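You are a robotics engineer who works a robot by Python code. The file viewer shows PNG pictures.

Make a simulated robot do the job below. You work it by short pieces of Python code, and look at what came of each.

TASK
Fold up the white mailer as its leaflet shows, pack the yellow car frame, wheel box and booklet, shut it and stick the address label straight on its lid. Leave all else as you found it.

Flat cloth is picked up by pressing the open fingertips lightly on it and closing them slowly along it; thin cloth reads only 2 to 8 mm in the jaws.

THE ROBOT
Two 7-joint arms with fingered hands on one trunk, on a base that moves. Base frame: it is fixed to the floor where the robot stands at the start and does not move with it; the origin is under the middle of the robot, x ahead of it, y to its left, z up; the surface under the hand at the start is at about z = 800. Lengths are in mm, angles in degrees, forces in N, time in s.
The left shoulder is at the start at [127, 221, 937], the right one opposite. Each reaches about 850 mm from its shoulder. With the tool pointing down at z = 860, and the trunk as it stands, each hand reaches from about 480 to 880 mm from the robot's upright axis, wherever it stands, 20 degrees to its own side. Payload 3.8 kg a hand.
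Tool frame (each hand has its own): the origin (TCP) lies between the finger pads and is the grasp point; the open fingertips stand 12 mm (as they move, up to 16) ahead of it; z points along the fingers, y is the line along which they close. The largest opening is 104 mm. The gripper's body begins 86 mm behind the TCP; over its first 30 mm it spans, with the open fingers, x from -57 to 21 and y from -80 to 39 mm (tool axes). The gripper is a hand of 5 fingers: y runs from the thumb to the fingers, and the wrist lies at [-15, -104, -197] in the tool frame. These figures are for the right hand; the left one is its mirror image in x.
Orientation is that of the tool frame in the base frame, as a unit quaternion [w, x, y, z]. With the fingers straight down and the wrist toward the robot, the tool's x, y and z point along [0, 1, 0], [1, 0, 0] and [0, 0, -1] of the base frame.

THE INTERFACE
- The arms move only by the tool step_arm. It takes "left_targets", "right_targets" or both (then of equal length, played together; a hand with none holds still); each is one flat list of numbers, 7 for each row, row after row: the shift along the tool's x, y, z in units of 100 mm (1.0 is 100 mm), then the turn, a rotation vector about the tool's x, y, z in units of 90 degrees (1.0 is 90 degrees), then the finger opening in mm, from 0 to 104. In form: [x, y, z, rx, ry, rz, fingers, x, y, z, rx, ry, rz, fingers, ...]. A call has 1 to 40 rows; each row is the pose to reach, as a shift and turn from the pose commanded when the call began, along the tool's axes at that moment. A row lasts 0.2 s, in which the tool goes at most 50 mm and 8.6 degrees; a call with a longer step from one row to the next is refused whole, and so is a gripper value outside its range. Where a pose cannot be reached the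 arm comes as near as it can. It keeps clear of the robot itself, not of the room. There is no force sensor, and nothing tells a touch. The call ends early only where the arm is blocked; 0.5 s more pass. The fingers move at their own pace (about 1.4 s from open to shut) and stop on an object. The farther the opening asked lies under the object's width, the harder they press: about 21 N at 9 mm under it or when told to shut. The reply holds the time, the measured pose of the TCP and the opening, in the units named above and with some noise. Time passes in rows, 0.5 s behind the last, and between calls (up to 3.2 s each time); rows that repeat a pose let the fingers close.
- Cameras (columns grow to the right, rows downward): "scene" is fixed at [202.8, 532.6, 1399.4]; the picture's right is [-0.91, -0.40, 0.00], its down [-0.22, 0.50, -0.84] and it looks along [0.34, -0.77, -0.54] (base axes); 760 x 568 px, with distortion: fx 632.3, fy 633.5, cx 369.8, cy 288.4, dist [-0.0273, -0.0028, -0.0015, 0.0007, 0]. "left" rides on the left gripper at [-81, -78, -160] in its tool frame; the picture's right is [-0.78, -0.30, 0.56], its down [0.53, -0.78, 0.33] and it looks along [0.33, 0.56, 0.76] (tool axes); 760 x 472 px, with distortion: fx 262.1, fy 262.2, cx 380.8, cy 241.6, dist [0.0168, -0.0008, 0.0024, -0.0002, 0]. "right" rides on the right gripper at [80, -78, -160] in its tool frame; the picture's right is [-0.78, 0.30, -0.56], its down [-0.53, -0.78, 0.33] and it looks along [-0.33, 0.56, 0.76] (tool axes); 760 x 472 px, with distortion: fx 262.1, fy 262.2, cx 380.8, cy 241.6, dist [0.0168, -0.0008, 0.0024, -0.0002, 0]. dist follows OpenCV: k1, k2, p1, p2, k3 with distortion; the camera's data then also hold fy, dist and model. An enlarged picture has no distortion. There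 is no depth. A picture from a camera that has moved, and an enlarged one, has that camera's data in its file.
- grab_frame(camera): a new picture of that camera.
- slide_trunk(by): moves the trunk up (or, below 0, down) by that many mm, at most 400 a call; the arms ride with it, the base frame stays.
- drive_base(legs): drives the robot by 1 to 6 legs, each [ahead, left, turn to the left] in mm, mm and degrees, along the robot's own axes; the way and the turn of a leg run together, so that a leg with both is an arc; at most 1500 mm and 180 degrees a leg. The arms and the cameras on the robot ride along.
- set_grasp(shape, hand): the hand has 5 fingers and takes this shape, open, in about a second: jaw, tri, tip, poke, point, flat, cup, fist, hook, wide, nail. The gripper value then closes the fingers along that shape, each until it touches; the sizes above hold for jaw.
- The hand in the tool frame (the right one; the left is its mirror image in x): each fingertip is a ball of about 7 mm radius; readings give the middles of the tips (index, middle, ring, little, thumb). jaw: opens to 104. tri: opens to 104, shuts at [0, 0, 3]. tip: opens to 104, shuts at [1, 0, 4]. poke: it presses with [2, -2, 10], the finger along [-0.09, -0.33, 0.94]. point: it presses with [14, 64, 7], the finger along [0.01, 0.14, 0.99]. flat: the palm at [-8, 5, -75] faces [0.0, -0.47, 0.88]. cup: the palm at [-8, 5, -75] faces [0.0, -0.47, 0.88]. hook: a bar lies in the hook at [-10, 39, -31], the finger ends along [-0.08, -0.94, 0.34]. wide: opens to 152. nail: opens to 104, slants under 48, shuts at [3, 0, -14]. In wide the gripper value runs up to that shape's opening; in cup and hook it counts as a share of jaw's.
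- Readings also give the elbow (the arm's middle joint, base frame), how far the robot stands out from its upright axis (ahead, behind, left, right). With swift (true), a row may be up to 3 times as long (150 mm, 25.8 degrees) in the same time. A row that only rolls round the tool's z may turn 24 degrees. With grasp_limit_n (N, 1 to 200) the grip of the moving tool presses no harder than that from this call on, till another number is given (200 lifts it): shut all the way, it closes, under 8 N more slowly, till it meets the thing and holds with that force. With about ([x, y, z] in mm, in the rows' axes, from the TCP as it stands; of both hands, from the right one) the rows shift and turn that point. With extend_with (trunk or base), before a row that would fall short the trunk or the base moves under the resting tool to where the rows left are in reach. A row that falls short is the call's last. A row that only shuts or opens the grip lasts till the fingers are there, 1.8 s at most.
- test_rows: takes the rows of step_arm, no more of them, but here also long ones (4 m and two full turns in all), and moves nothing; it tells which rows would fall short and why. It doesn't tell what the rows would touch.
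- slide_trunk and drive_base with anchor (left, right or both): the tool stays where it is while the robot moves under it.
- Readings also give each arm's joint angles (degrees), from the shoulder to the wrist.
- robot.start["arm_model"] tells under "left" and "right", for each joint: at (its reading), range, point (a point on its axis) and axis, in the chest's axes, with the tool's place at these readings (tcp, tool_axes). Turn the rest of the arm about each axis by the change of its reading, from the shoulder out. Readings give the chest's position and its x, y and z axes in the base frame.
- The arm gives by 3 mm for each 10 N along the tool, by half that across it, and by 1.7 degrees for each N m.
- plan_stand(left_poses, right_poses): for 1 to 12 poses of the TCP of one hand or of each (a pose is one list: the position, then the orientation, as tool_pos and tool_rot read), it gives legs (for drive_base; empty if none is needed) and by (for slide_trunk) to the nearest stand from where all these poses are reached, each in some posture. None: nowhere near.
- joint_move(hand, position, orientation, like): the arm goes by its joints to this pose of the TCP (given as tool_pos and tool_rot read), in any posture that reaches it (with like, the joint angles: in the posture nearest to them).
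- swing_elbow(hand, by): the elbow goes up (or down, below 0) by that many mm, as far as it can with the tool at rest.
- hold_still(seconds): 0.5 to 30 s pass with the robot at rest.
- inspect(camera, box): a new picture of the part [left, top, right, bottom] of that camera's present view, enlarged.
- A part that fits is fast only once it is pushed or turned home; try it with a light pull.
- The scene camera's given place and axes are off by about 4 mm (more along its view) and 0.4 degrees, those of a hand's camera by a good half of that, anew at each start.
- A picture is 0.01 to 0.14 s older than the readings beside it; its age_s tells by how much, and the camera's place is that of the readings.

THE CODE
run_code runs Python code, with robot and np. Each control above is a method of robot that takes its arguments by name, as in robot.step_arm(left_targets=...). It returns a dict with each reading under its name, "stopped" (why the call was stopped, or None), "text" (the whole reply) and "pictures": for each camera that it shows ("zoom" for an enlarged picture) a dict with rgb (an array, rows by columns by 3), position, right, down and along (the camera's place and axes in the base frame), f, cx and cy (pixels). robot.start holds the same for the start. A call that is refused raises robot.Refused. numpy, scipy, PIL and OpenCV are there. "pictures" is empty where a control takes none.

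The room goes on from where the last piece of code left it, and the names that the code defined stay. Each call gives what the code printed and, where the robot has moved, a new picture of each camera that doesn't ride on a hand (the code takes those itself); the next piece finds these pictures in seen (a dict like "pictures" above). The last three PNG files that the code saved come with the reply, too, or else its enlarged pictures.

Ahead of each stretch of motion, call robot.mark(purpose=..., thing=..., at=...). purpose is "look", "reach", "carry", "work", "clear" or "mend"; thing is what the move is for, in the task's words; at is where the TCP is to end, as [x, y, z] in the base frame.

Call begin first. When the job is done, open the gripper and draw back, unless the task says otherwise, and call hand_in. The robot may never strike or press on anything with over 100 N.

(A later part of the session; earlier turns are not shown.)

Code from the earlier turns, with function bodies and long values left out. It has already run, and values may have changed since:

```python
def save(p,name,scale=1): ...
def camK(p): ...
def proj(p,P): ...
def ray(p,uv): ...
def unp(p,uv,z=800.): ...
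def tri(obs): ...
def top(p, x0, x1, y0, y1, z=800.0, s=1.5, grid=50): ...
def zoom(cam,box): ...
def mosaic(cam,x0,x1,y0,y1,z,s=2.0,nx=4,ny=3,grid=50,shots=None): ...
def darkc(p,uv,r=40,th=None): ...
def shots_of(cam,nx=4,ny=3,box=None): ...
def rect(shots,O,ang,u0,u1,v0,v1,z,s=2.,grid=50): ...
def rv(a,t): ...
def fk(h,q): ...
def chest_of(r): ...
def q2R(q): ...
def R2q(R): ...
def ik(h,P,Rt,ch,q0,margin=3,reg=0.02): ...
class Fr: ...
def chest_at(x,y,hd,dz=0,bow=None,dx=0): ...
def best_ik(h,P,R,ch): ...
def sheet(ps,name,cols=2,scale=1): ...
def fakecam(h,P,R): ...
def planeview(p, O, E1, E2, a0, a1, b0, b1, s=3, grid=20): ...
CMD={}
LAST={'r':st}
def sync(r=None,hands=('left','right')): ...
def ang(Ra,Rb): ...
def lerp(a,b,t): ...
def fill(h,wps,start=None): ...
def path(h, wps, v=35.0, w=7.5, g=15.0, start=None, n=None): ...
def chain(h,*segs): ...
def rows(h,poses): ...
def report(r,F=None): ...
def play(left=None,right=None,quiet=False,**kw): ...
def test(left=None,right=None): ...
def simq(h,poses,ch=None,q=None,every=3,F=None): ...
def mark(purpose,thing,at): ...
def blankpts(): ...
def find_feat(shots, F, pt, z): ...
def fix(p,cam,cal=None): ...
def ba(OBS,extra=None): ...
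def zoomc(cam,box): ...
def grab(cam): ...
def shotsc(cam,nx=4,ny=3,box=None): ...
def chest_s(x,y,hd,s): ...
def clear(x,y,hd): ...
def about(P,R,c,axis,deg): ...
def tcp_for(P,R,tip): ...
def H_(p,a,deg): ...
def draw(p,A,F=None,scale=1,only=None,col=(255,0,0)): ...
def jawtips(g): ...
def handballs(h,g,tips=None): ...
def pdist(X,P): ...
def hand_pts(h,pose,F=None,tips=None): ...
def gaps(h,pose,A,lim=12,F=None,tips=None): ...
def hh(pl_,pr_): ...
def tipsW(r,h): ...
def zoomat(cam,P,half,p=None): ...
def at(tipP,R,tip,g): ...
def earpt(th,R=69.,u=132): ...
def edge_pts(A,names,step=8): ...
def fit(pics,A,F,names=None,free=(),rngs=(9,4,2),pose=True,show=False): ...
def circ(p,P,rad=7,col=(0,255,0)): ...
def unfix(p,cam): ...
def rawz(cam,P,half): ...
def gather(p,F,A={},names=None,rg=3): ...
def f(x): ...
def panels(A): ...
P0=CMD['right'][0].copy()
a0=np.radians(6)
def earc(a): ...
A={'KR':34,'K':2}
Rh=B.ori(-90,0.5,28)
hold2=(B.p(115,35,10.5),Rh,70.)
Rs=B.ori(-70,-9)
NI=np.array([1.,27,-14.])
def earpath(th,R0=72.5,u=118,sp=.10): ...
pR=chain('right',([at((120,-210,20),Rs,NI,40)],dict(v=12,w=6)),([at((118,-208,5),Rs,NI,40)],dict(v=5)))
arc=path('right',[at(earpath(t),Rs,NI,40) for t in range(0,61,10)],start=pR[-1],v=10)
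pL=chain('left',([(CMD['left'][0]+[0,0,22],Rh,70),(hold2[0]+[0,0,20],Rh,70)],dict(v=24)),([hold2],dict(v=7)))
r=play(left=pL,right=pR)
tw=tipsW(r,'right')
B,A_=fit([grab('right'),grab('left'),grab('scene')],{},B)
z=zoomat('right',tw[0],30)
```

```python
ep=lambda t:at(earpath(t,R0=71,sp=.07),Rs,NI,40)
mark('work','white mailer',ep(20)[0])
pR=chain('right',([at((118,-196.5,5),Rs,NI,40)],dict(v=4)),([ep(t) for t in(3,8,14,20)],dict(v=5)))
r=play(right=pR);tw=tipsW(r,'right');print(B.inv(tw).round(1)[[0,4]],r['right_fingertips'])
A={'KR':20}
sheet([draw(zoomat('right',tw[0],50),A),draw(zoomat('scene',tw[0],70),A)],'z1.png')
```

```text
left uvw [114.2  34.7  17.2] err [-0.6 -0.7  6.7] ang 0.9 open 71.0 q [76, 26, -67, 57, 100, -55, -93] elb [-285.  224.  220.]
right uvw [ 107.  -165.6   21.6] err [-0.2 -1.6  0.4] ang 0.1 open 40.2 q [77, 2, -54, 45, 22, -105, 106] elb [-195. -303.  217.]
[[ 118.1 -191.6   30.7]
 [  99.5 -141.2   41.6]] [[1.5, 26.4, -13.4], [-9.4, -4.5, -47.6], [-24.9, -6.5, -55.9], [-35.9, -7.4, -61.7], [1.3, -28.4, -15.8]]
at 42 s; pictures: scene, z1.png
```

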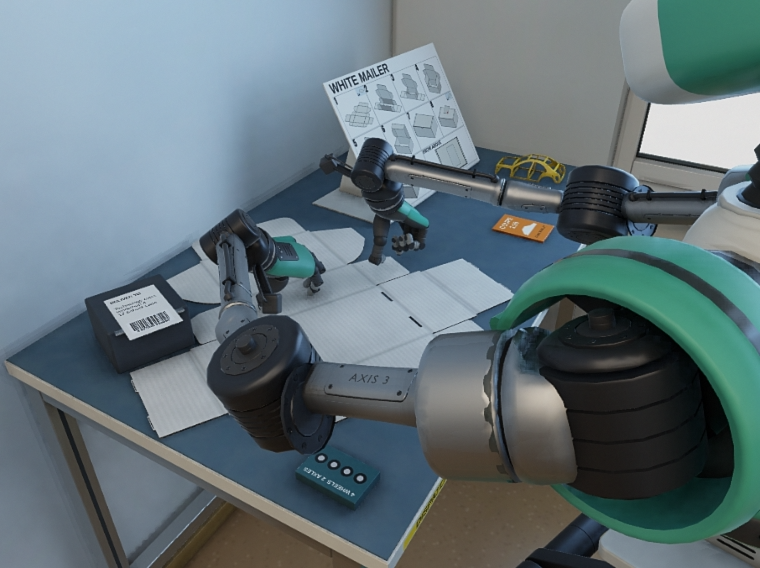

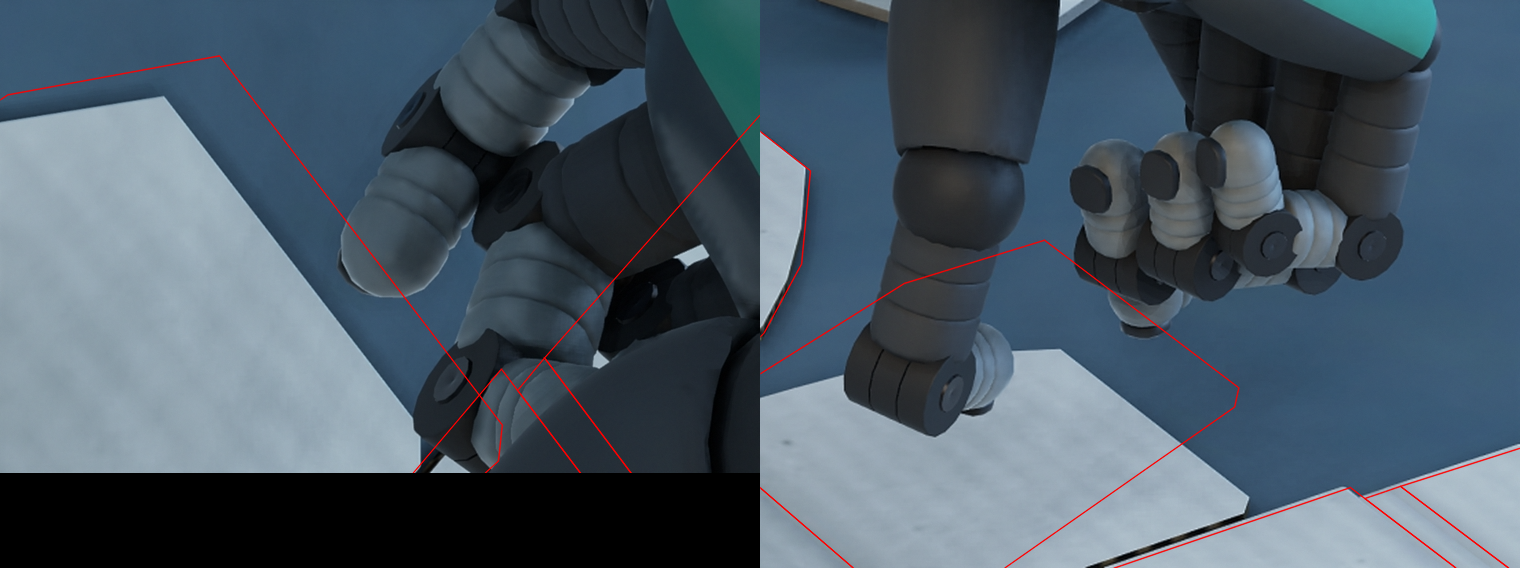

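```python
B,A_=fit([grab('right'),grab('left'),grab('scene')],{},B,free=['KR'])
TI=np.array([1.4,37.,3.5])
def Rroll(d,lean=15): return rv(B.R[:,0],np.radians(d))@rv(B.R[:,1],-np.radians(lean))@B.ori(-90,-7)
print((B.R.T@Rroll(0)).round(2),(B.R.T@Rroll(55)).round(2))
r=LAST['r'];ch=chest_of(r);q=np.array(r['right_joint angles'])
for lean in(15,22):
  for d,P in((0,(128,-200,6)),(25,(128,-200,8)),(55,(128,-200,12)),(55,(128,-165,65))):
    R=Rroll(d,lean);p=at(P,R,TI,60);o=ik('right',p[0],R,ch,q,margin=1);print(lean,d,o[0].round(),round(o[1],1),round(o[2],1),hh(CMD['left'],p)[0])
```

```text
fit n 276 med 0.45 shift [-0.3  1.3] ang -34.29 (+0.05) {'KR': np.float64(-0.2)}
[[ 0.97  0.03  0.26]
 [ 0.   -0.99  0.12]
 [ 0.26 -0.12 -0.96]] [[ 0.97  0.03  0.26]
 [-0.21 -0.47  0.86]
 [ 0.15 -0.88 -0.45]]
15 0 [  74.   -1.  -54.   44.   14. -103.  132.] 0.0 0.0 85
15 25 [  64.   10.  -37.   65.   24. -100.  130.] 0.0 0.0 99
15 55 [ 52.  14. -15.  74.  40. -91. 123.] 0.0 0.0 130
15 55 [ 58.  11. -17.  74.  39. -96. 128.] 0.0 0.0 115
22 0 [  70.    3.  -54.   55.   10. -103.  137.] 0.0 0.0 87
22 25 [ 60.  12. -37.  73.  20. -98. 136.] 0.0 0.0 98
22 55 [ 47.  15. -16.  81.  37. -87. 129.] 0.0 0.0 129
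22 55 [ 53.  10. -16.  82.  33. -93. 133.] 0.0 0.0 115
at 42 s; pictures: none, as the robot has not moved
```

```python
mark('mend','white mailer',at((128,-208,5),Rroll(0),TI,60)[0])
p=at((128,-212,32),Rroll(0),TI,40)
r=play(right=path('right',[p],v=15,w=7),quiet=True)
r=robot.set_grasp(shape='tip',hand='right');LAST['r']=r;CMD['right']=(p[0],p[1],104.)
r=play(right=chain('right',([at((128,-211,18),Rroll(0),TI,60)],dict(v=10,g=15)),([at((128,-209,4.5),Rroll(0),TI,60)],dict(v=5))));tw=tipsW(r,'right');print(B.inv(tw).round(1)[[0,4]],r['right_fingertips'])
z=zoomat('right',tw[0],30);sheet([draw(circ(z,tw[0]),{}),draw(circ(zoomat('scene',tw[0],55),tw[0]),{})],'z1.png')
```

```text
left uvw [114.7  32.9  17.1] err [-0.5 -1.1  6.6] ang 0.9 open 69.8 q [76, 26, -67, 57, 100, -54, -93] elb [-282.  219.  218.]
right uvw [ 123.4 -173.3   16. ] err [-1.1 -0.6  4.2] ang 0.3 open 59.9 q [74, 2, -55, 48, 16, -104, 132] elb [-197. -304.  204.]
[[ 126.1 -208.9    8.4]
 [ 122.7 -135.1   17.7]] [[0.5, 36.3, 3.8], [-9.4, -4.5, -47.6], [-24.9, -6.5, -55.9], [-35.9, -7.4, -61.7], [-0.2, -38.1, 2.7]]
at 46 s; pictures: scene, z1.png
```

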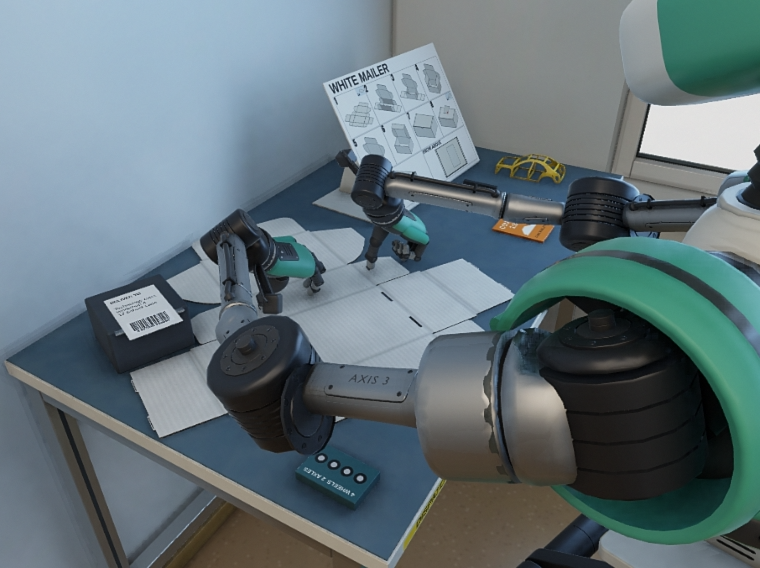

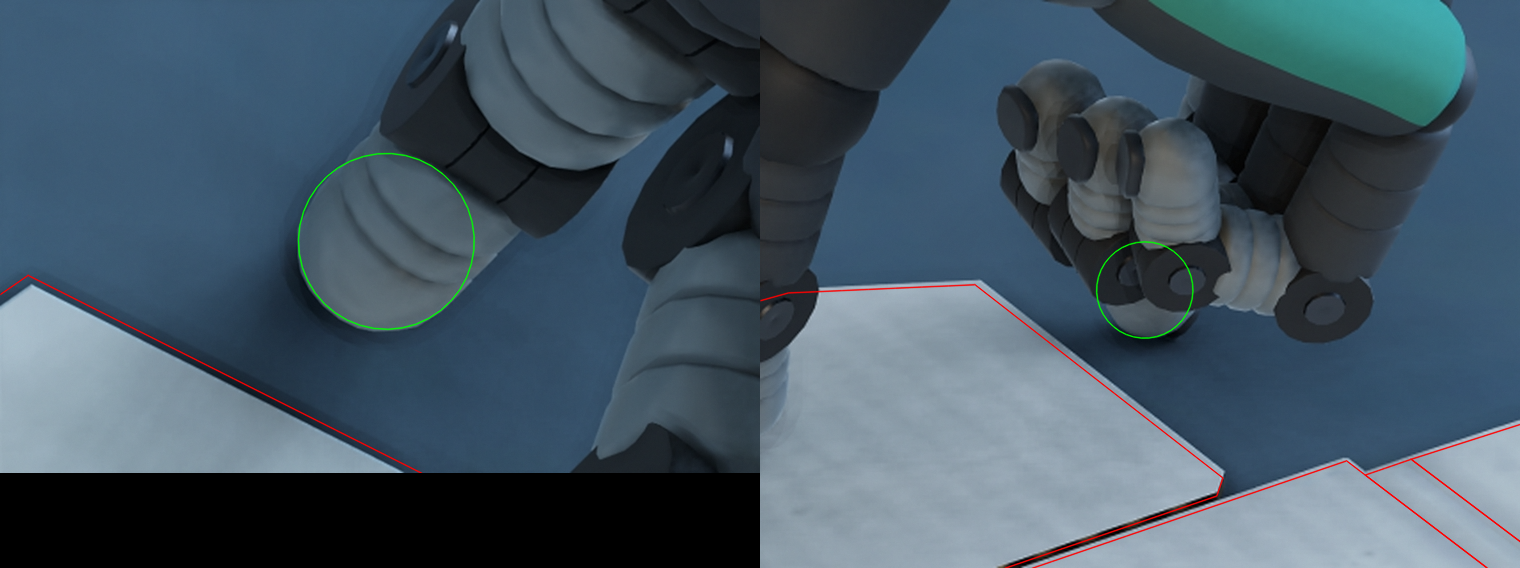

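```python
def totool(p,uv,r,h,x):
    R=q2R(r[h+'_tool_rot']);t=np.array(r[h+'_tool_pos']);c,v=ray(p,uv);c=R.T@(c-t);v=v[0]@R;return c+v*(x-c[0])/v[0]
print(totool(z,(435,42),r,'right',8.5),totool(z,(386,241),r,'right',.5))
z2=zoomat('scene',tw[0],30);z3=zoomat('left',tw[0],40);z4=zoomat('right',tw[0]+[0,0,15],50)
tl=tipsW(r,'left');z5=zoomat('scene',tl[0],45)
sheet([circ(z2,tw[0]),circ(z3,tw[0]),z4,circ(z5,tl)],'z1.png')
```

```text
[ 8.5        45.26905621 -9.01246872] [ 0.5        36.25533785  3.7614096 ]
at 46 s; pictures: z1.png
```

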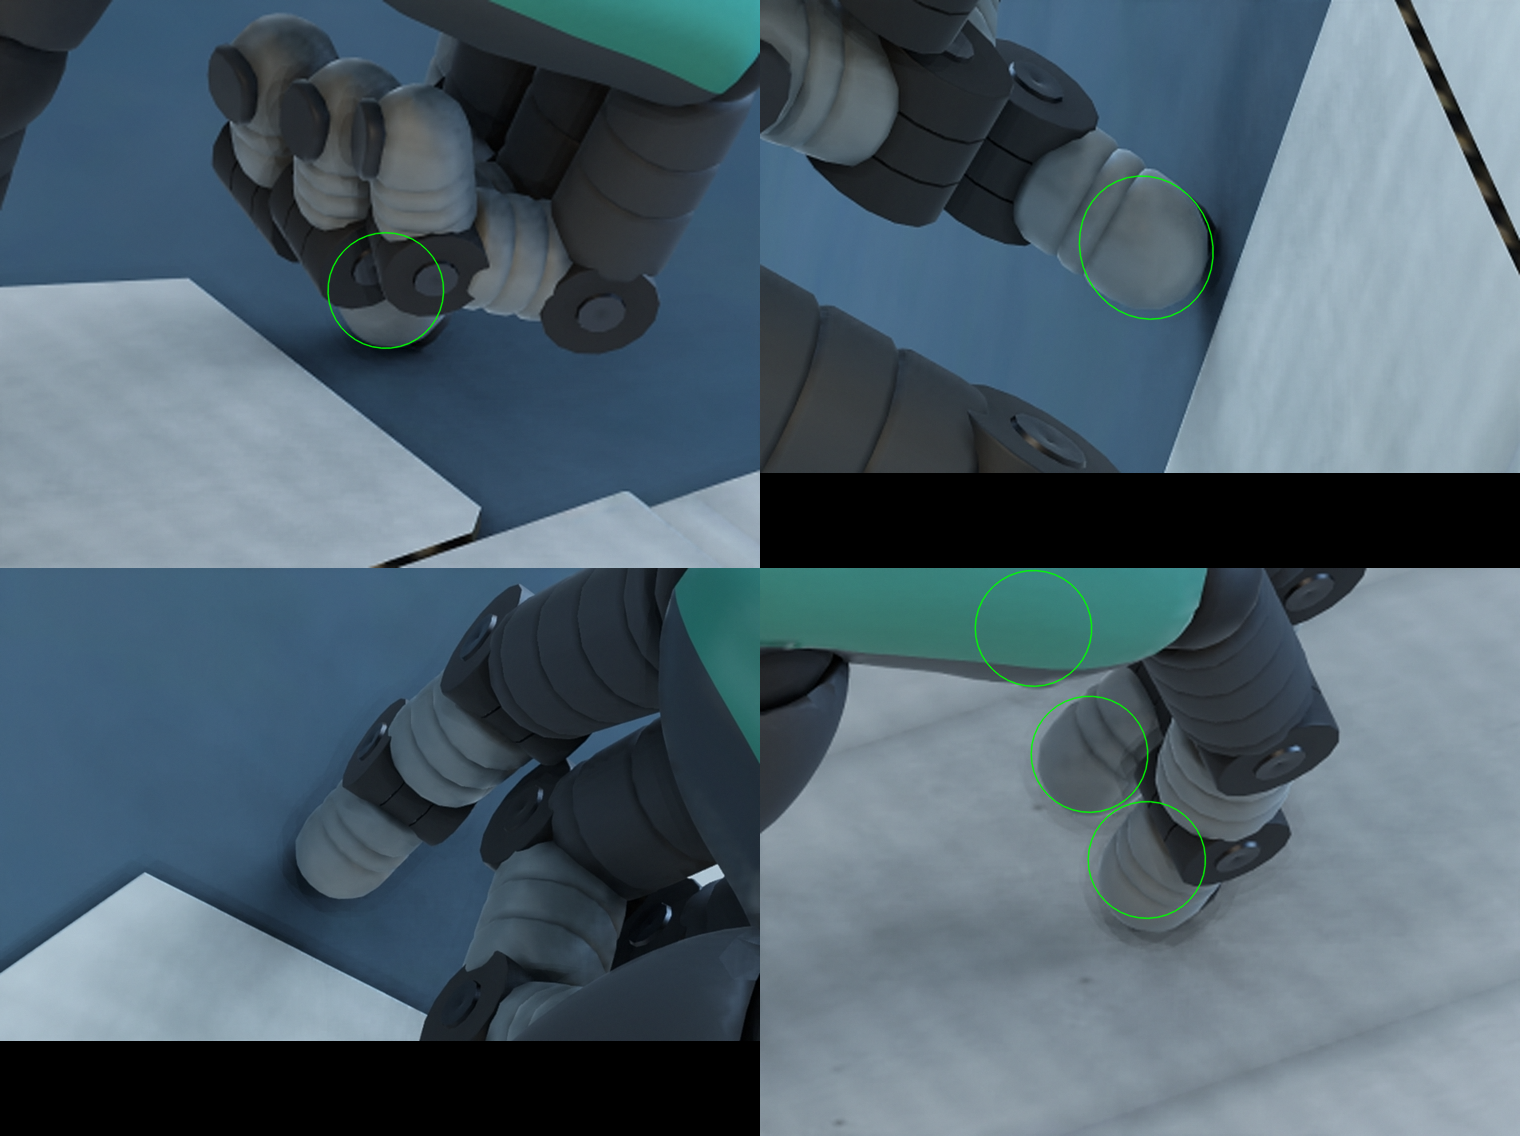

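```python
TI=np.array([1.2,58.,3.2])
def Rroll(d,lean=18): return rv(B.R[:,0],np.radians(d))@rv(B.R[:,1],-np.radians(lean))@B.ori(-90,-5)
rp=lambda d,v,w:at((126,v,w),Rroll(d),TI,104)
mark('work','white mailer',rp(30,-199,9.5)[0])
pR=chain('right',([rp(0,-212,14)],dict(v=12,g=15)),([rp(0,-208,5.5)],dict(v=5)),([rp(0,-197,5.5)],dict(v=4)))
roll1=path('right',[rp(15,-197.3,7.5),rp(30,-197.6,9.5)],start=pR[-1],w=5)
test(right=pR+roll1);print([hh(CMD['left'],p)[0] for p in pR+roll1])
r=play(right=pR);tw=tipsW(r,'right');print(B.inv(tw).round(1)[[0,4]],r['right_fingertips'])
z1=circ(zoomat('right',tw[0],35),tw[0]);z2=circ(zoomat('left',tw[0],40),tw[0])
r=play(right=roll1);tw=tipsW(r,'right');print(B.inv(tw).round(1)[[0,4]],r['right_fingertips'])
sheet([draw(z1,{}),draw(z2,{}),draw(zoomat('right',tw[0],35),{}),draw(zoomat('left',tw[0],40),{}),draw(zoomat('scene',tw[0],50),{})],'z1.png')
```

```text
every row is in reach
right fingertips at the last pose, as now bent (base frame): [[568.0, -391.0, 822.0], [551.0, -370.0, 882.0], [536.0, -360.0, 886.0], [525.0, -353.0, 888.0], [600.0, -338.0, 865.0]]
[86, 74, 61, 60, 60, 57, 54, 51, 48, 47, 49, 54, 60, 67]
left uvw [114.4  32.9  17.2] err [-0.7 -1.1  6.7] ang 0.9 open 70.9 q [76, 26, -67, 57, 100, -55, -93] elb [-286.  219.  218.]
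right uvw [ 121.  -139.9   13.9] err [-1.3 -0.4  0.9] ang 0.3 open 97.1 q [78, -4, -65, 40, 22, -101, 138] elb [-197. -276.  225.]
[[ 124.3 -198.9    6.8]
 [ 119.5  -81.7   18. ]] [[0.6, 59.4, 2.7], [-9.4, -4.5, -47.6], [-24.9, -6.5, -55.9], [-35.9, -7.4, -61.7], [0.1, -58.4, 0.6]]
left uvw [113.2  32.2  17. ] err [-1.9 -1.8  6.5] ang 0.9 open 70.6 q [76, 26, -67, 57, 100, -55, -93] elb [-286.  219.  218.]
right uvw [ 121.2 -150.6   44.6] err [-1.1  0.9 -0.1] ang 0.4 open 89.7 q [68, 15, -46, 69, 34, -97, 140] elb [-205. -377.  184.]
[[ 123.1 -196.7   10.5]
 [ 119.9 -102.2   77.3]] [[-0.2, 57.3, 2.0], [-9.4, -4.5, -47.6], [-24.9, -6.5, -55.9], [-35.9, -7.4, -61.7], [0.1, -58.4, 0.6]]
at 52 s; pictures: scene, z1.png
```

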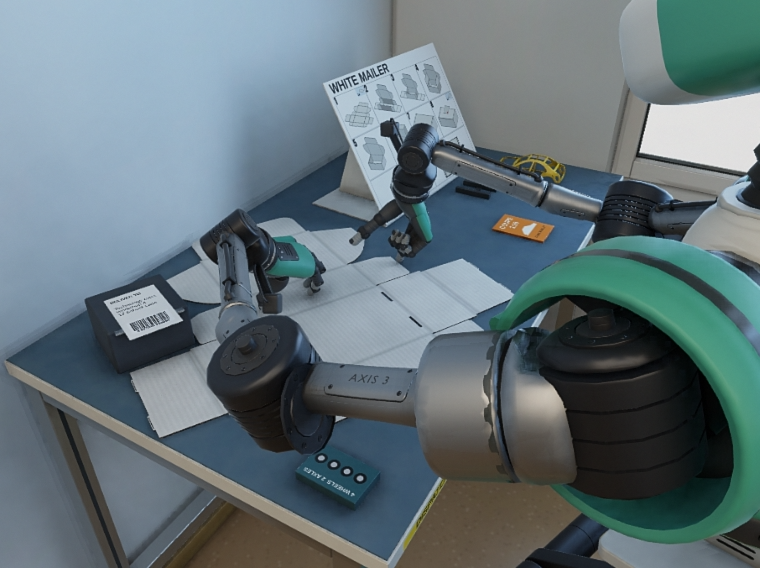

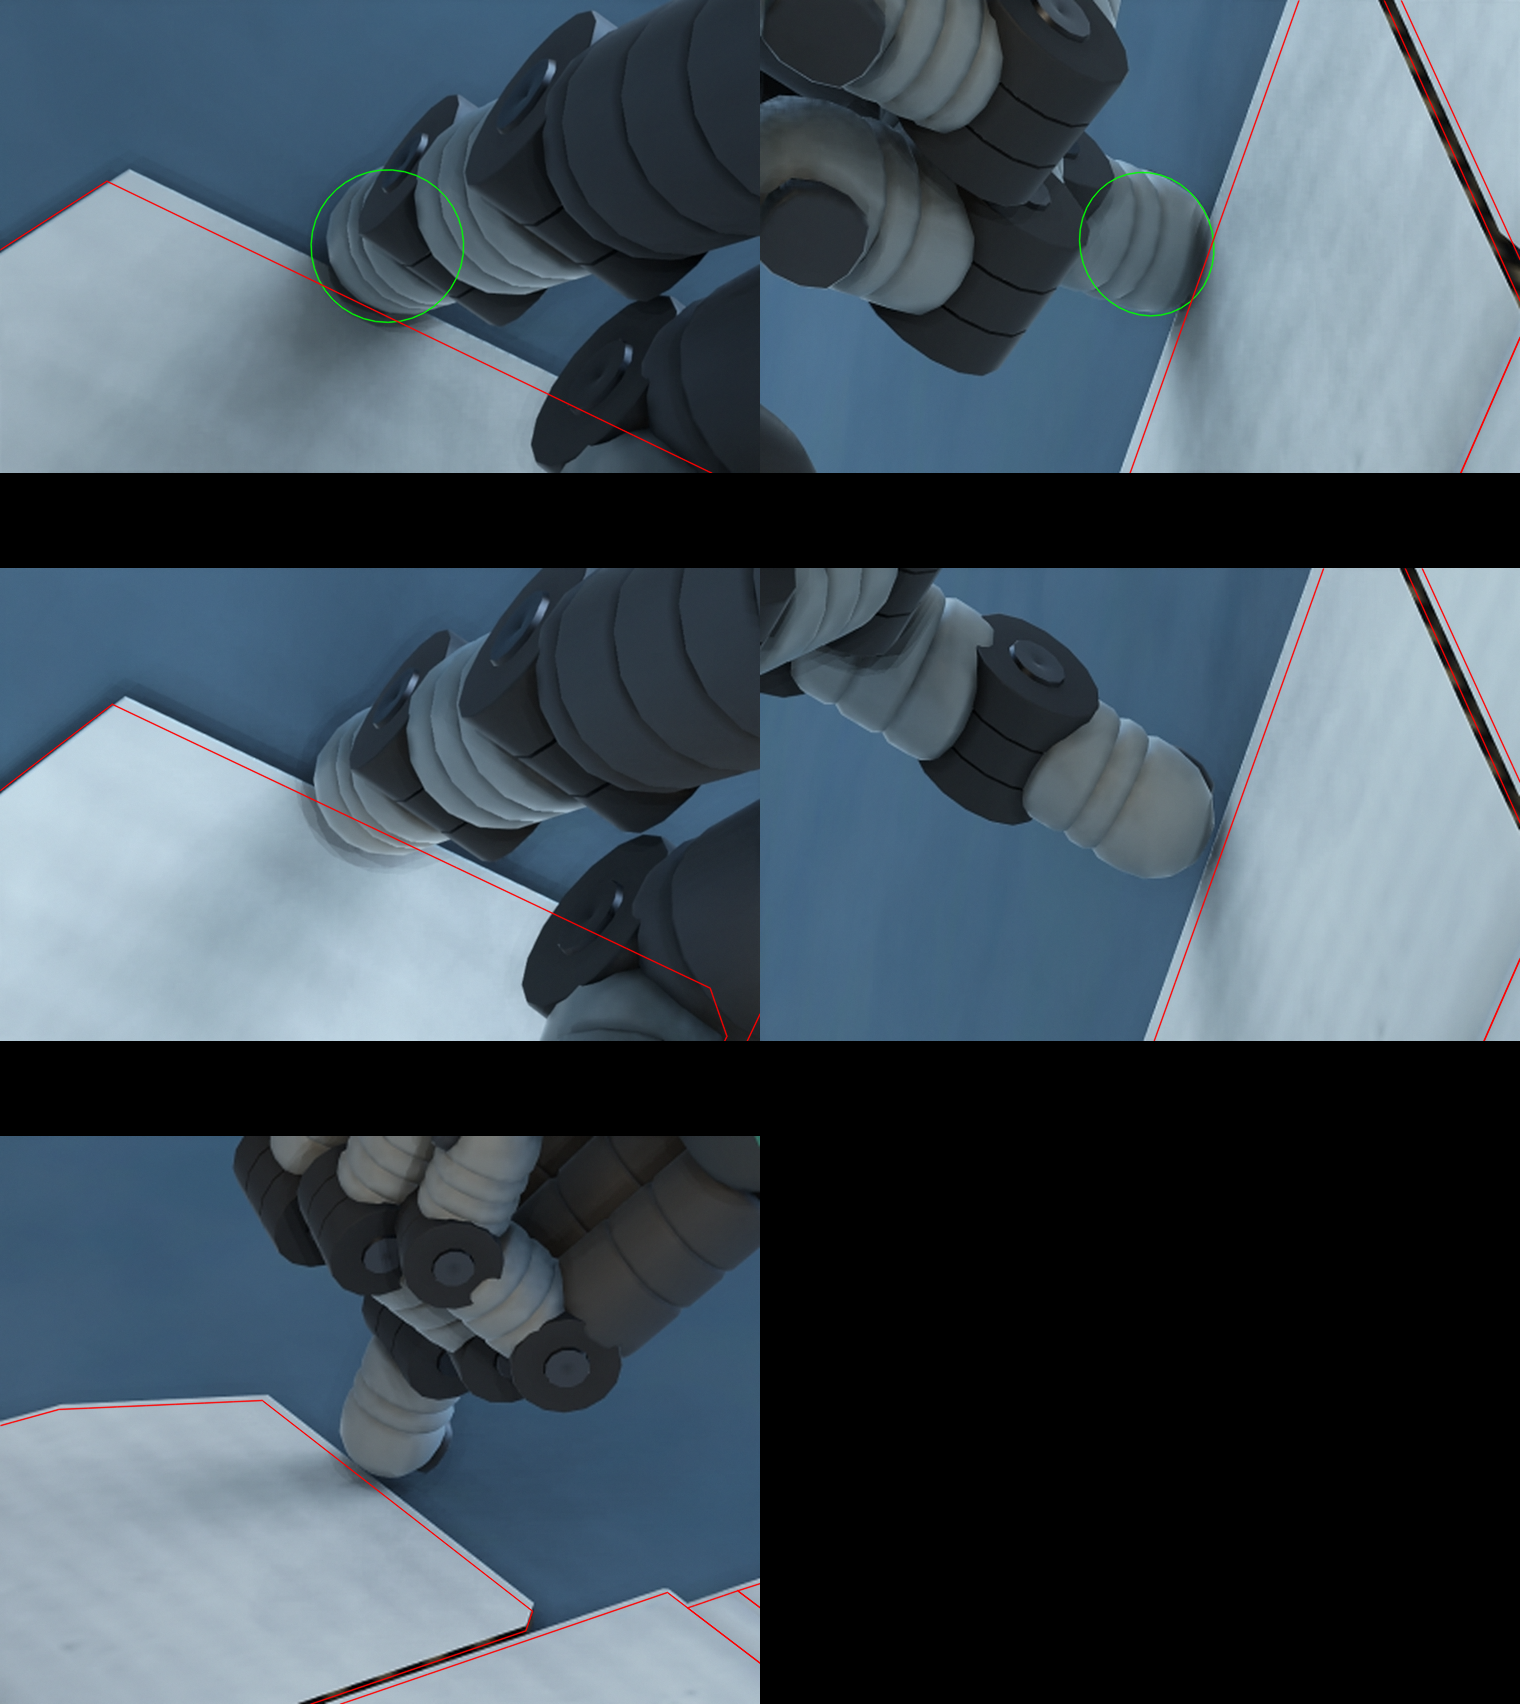

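```python
Rs=B.ori(-72,-9);NI=np.array([1.,27,-14.])
mark('mend','white mailer',at((122,-206,5.3),Rs,NI,40)[0])
p=at((124,-212,32),B.ori(-78,-16,5),TI,104)
r=play(right=path('right',[p],v=12,w=7),quiet=True)
r=robot.set_grasp(shape='nail',hand='right');LAST['r']=r
r=play(right=chain('right',([at((122,-209,22),Rs,NI,40)],dict(v=12,g=13)),([at((122,-207,5.3),Rs,NI,40)],dict(v=5))));tw=tipsW(r,'right');print(B.inv(tw).round(1)[[0,4]],r['right_fingertips'])
B,A_=fit([grab('right'),grab('left'),grab('scene')],{},B)
zr_=zoomat('right',tw[0],25);zl_=zoomat('left',tw[0],25);zs_=zoomat('scene',tw[0],30)
sheet([draw(circ(zr_,tw[0]),{}),draw(circ(zl_,tw[0]),{}),draw(circ(zs_,tw[0]),{})],'z1.png')
```

```text
left uvw [113.   32.4  16.6] err [-2.1 -1.6  6.1] ang 0.8 open 69.7 q [76, 26, -67, 57, 100, -55, -93] elb [-285.  219.  217.]
right uvw [ 111.4 -178.5   -2.4] err [-0.8  1.4  1.9] ang 0.1 open 40.4 q [78, 3, -61, 41, 29, -100, 110] elb [-190. -309.  222.]
[[ 122.3 -205.     8.1]
 [ 104.5 -153.9   17.1]] [[2.2, 26.6, -14.8], [-9.4, -4.5, -47.6], [-24.7, -6.8, -54.8], [-35.9, -7.4, -61.7], [1.1, -28.2, -15.3]]
fit n 249 med 0.43 shift [ 0.1 -0.2] ang -34.32 (-0.03) {}
at 56 s; pictures: scene, z1.png
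```

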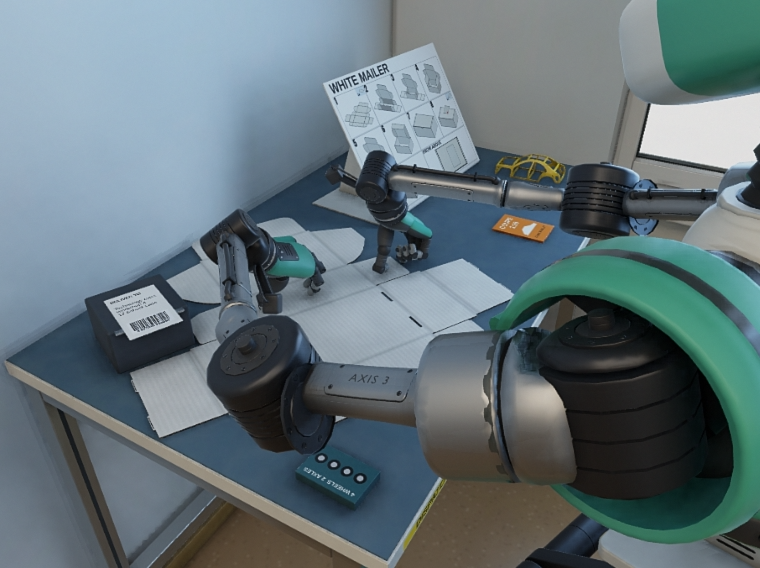

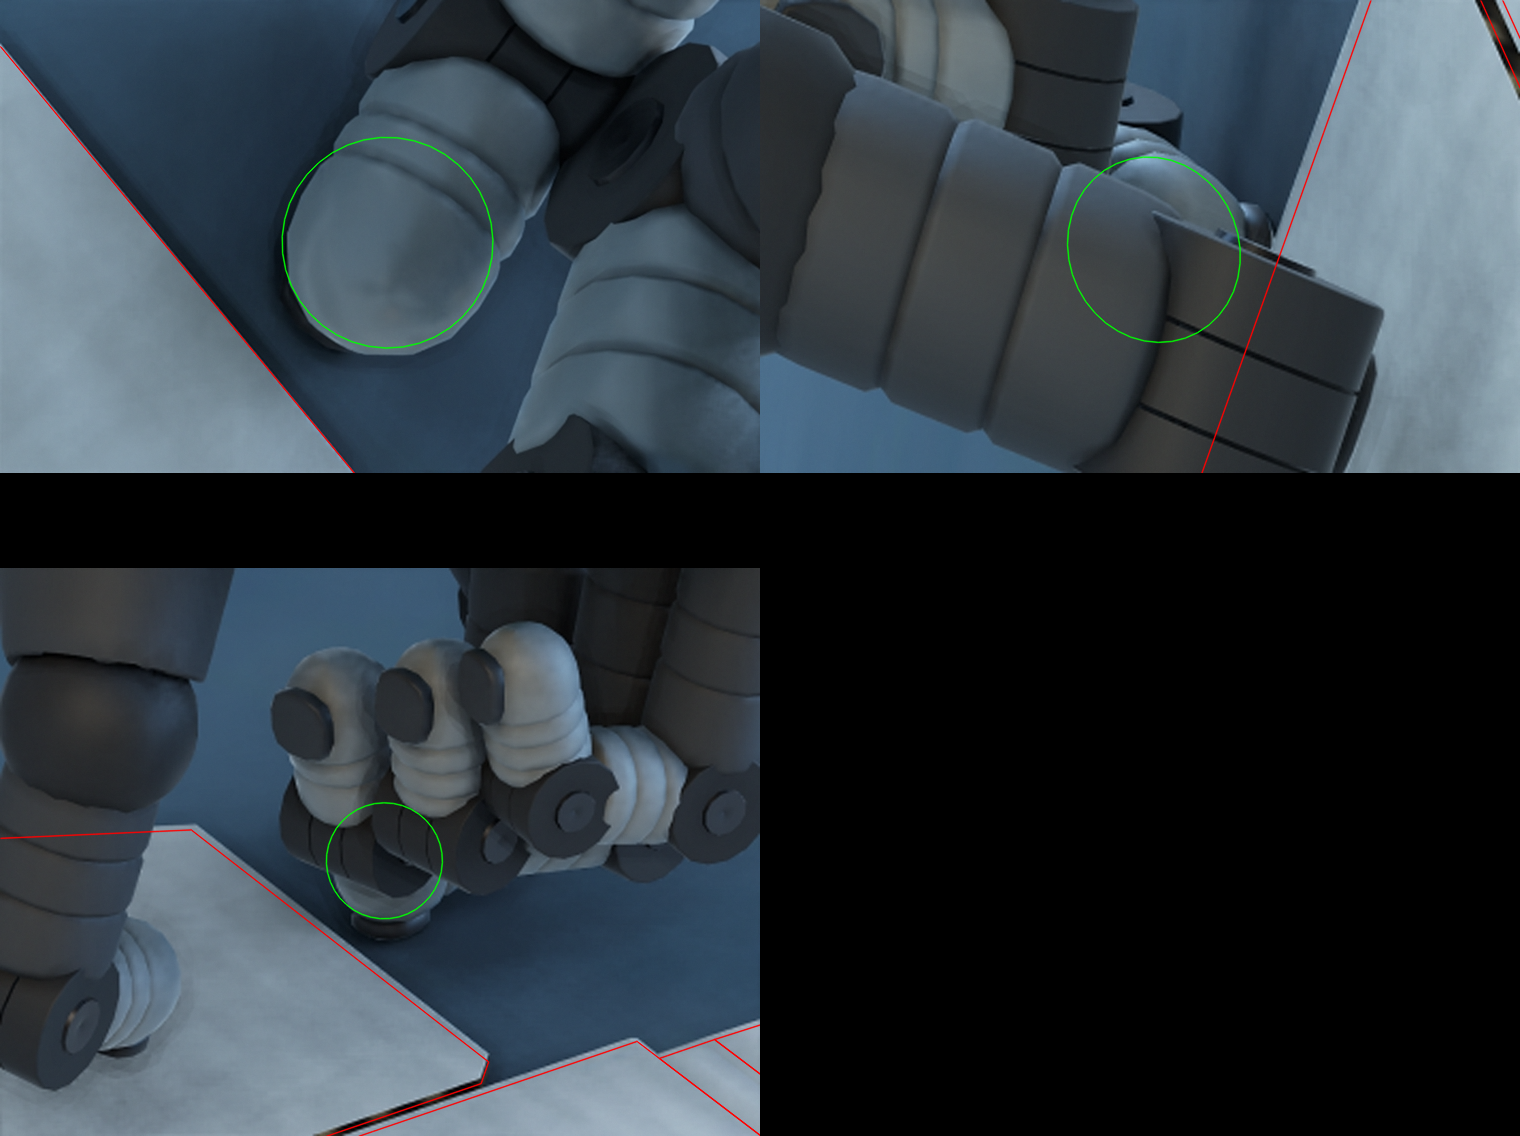

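```python
e1=B.inv(unp(zr_,[(0,43),(354,472)],803.2));lip1=B.inv(unp(zr_,(297,322),801.2));c1=B.inv(unp(zr_,(390,250),807.8))
e2=B.inv(unp(zs_,[(197,824-568),(490,1053-568)],803.2));lip2=B.inv(unp(zs_,(357,929-568),801.2))
print(e1.round(1),lip1.round(1),c1.round(1),e2.round(1),lip2.round(1))
g1=np.interp(lip1[0],e1[::-1,0],e1[::-1,1])-lip1[1];g2=np.interp(lip2[0],e2[::-1,0],e2[::-1,1])-lip2[1];print('gaps',g1,g2,'centre',np.interp(c1[0],e1[::-1,0],e1[::-1,1])-c1[1])
```

```text
[[ 149.1 -194.5    3.2]
 [ 111.8 -194.4    3.2]] [ 121.1 -199.5    1.2] [ 121.7 -204.7    7.8] [[ 148.3 -195.     3.2]
 [  85.5 -194.9    3.2]] [ 120.  -199.5    1.2]
gaps 5.079946894732927 4.5378351910692345 centre 10.310674481123755
at 56 s; pictures: none, as the robot has not moved
```

```python
LIP=np.array([1.,22.9,-6.9])
P0=CMD['right'][0]+B.R[:,1]*7.0;lip0=P0+Rs@LIP;print(B.inv(lip0))
def crow(d,h,extra=0):
    R=rv(B.R[:,0],np.radians(d))@Rs;hh_=max(h-2,0);dv=74-np.sqrt(74**2-hh_**2)+extra
    return (lip0+B.R@np.array([0,dv,h])-R@LIP,R,40)
mark('work','white mailer',crow(12,6.5)[0])
r=play(right=path('right',[(P0,Rs,40)],v=2.5));tw=tipsW(r,'right');print(B.inv(tw).round(1)[[0,4]],r['right_fingertips'][0])
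z1=zoomat('right',tw[0],25);z2=zoomat('scene',tw[0],35)
r=play(right=path('right',[crow(4,3),crow(12,6.5)],v=2.5,w=2.5));tw=tipsW(r,'right');print(B.inv(tw).round(1)[[0,4]],r['right_fingertips'][0])
sheet([draw(z1,{}),draw(z2,{}),draw(zoomat('right',tw[0],25),{}),draw(zoomat('scene',tw[0],35),{}),draw(zoomat('left',tw[0],30),{})],'z1.png')
```

```text
[ 120.41412564 -194.86908943   -1.07120591]
left uvw [114.9  32.6  15. ] err [-0.1 -1.7  4.5] ang 0.6 open 68.0 q [76, 26, -67, 57, 100, -54, -93] elb [-284.  218.  219.]
right uvw [ 112.8 -173.4   -3.3] err [ 0.7 -0.8  1. ] ang 0.4 open 41.0 q [79, 2, -61, 39, 29, -100, 110] elb [-192. -304.  227.]
[[ 122.6 -201.1    6. ]
 [ 107.4 -148.7   15.7]] [0.9, 27.6, -13.6]
left uvw [114.3  33.3  16.6] err [-0.7 -1.   6.1] ang 0.8 open 70.0 q [76, 26, -67, 57, 100, -54, -93] elb [-285.  221.  220.]
right uvw [ 110.7 -173.6    7.7] err [-1.4 -1.3  0.8] ang 0.2 open 41.2 q [75, 10, -56, 52, 36, -98, 111] elb [-189. -342.  212.]
[[ 120.6 -202.6   10.9]
 [ 105.4 -153.5   31.5]] [0.9, 27.6, -13.6]
at 59 s; pictures: scene, z1.png
```

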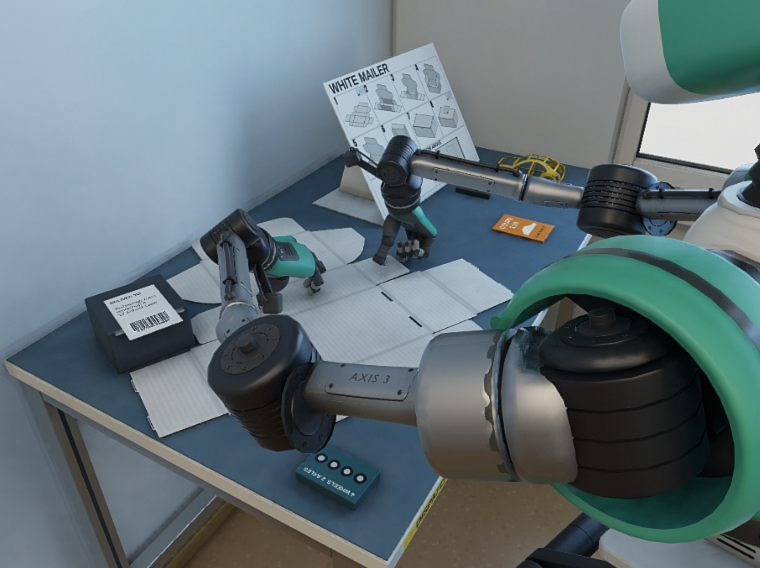

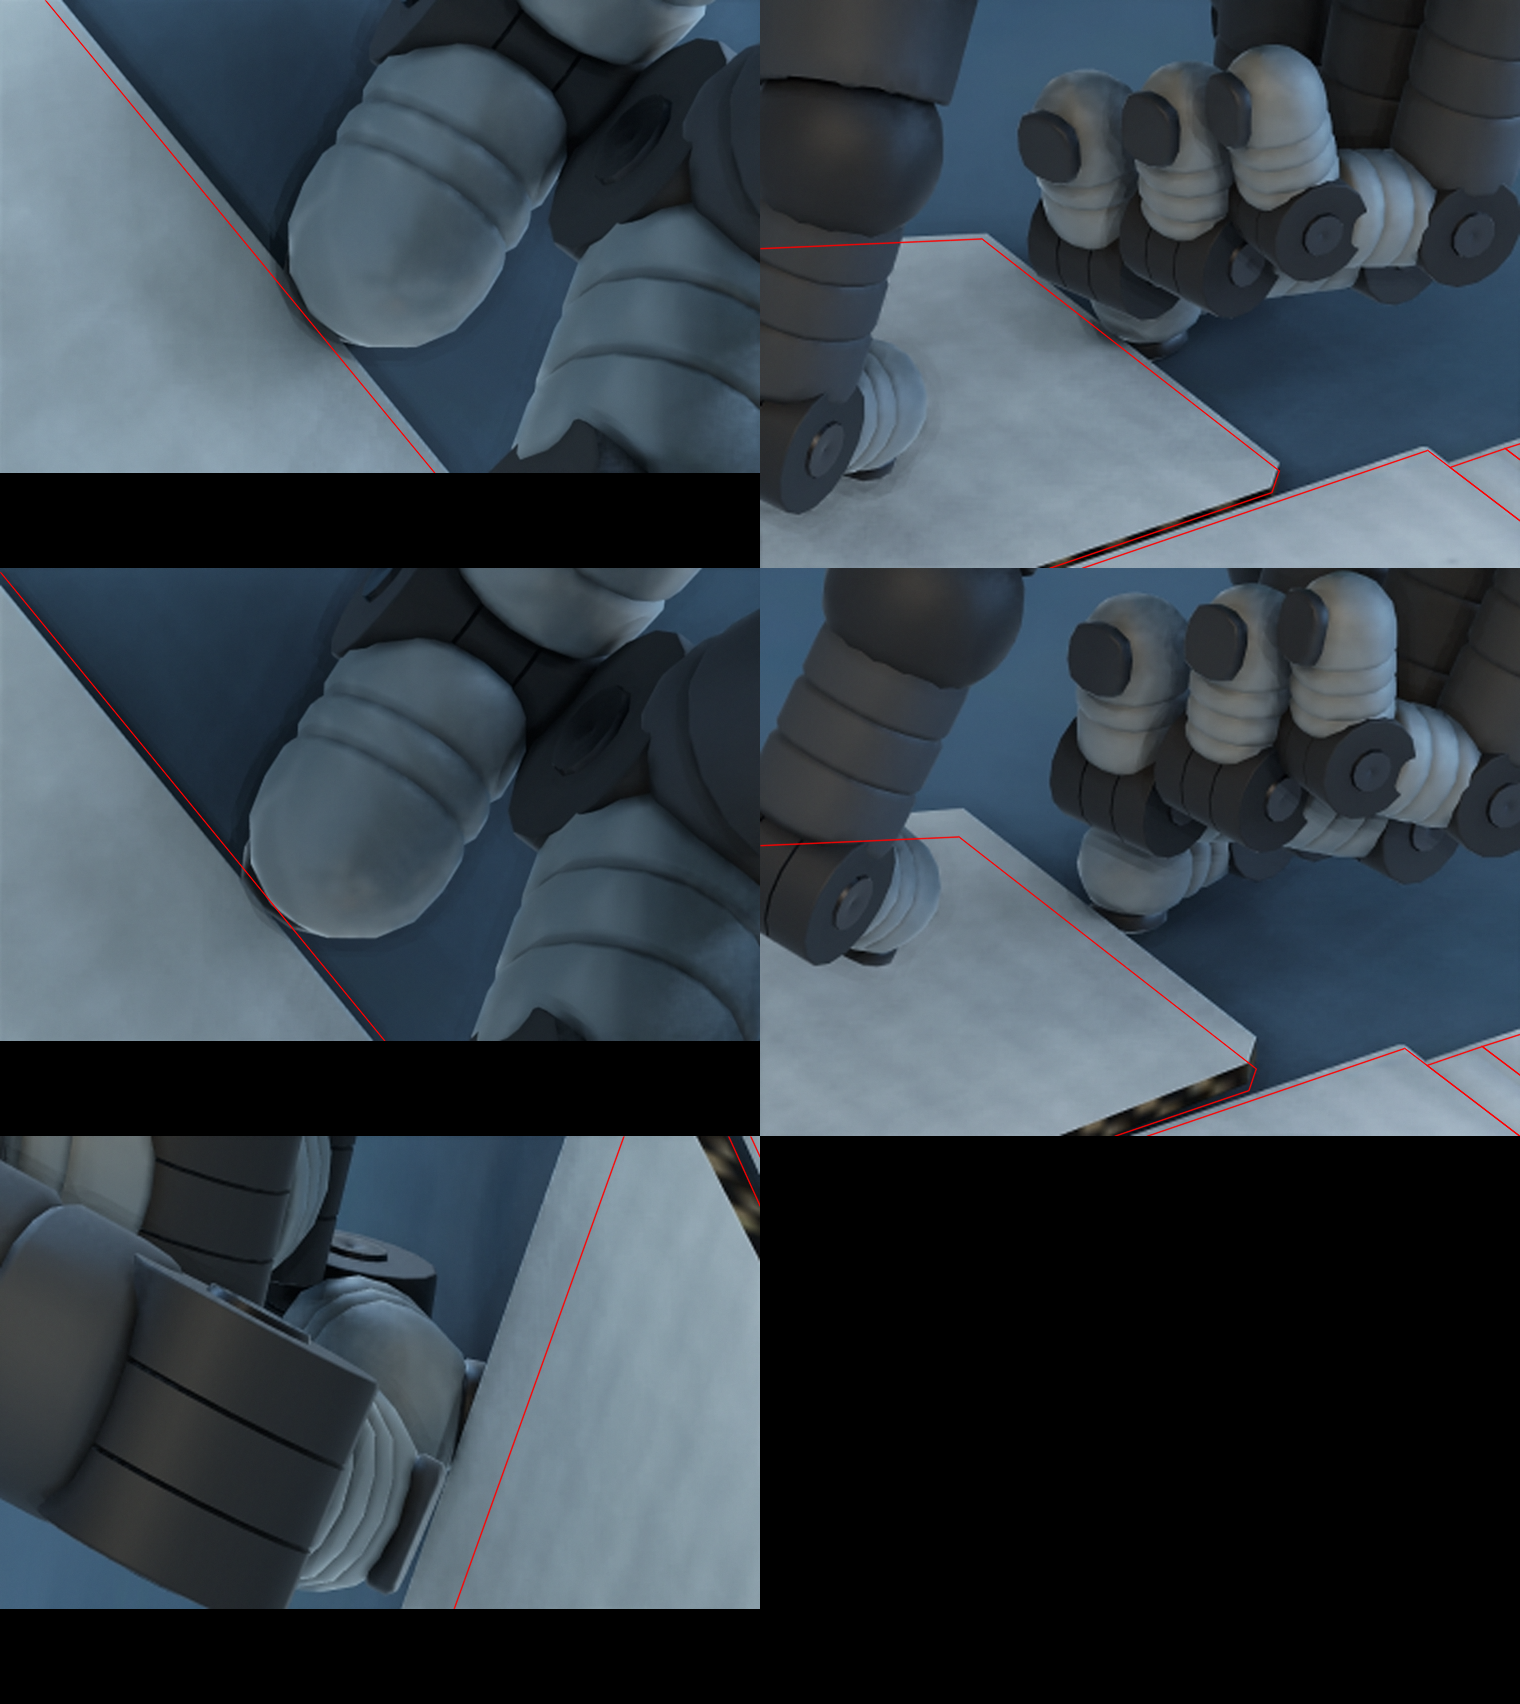

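```python
def earang():
    z=zoomat('scene',B.p(120,-170,15),70);return z,fit([z],{'KR':AK[0]},B,names=['KR','IR','WR'],free=['KR'],pose=False,rngs=(4,2))[1]
AK=[3];z,A=earang()
r=play(right=path('right',[crow(18,9,.5),crow(26,12.5,1.0)],v=2.5,w=3));tw=tipsW(r,'right');print(B.inv(tw).round(1)[[0,4]],r['right_fingertips'][0])
AK=[7];z,A=earang()
sheet([draw(zoomat('right',tw[0],25),A),draw(zoomat('scene',tw[0],35),A),draw(zoomat('left',tw[0],30),A)],'z1.png')
```

```text
fit n 22 med 0.28 shift [-0. -0.] ang -34.32 (-0.00) {'KR': np.float64(1.9)}
left uvw [114.4  33.   16.3] err [-0.6 -1.2  5.8] ang 0.8 open 69.3 q [76, 26, -67, 56, 100, -54, -93] elb [-285.  221.  220.]
right uvw [ 112.4 -172.5   19.6] err [ 0.3 -0.7  1.3] ang 0.4 open 40.6 q [70, 17, -48, 61, 43, -95, 110] elb [-198. -384.  197.]
[[ 122.2 -200.7   16.5]
 [ 107.  -158.6   47.5]] [1.2, 26.7, -13.8]
fit n 24 med 0.17 shift [-0.  0.] ang -34.32 (+0.00) {'KR': np.float64(6.9)}
at 60 s; pictures: scene, z1.png
```

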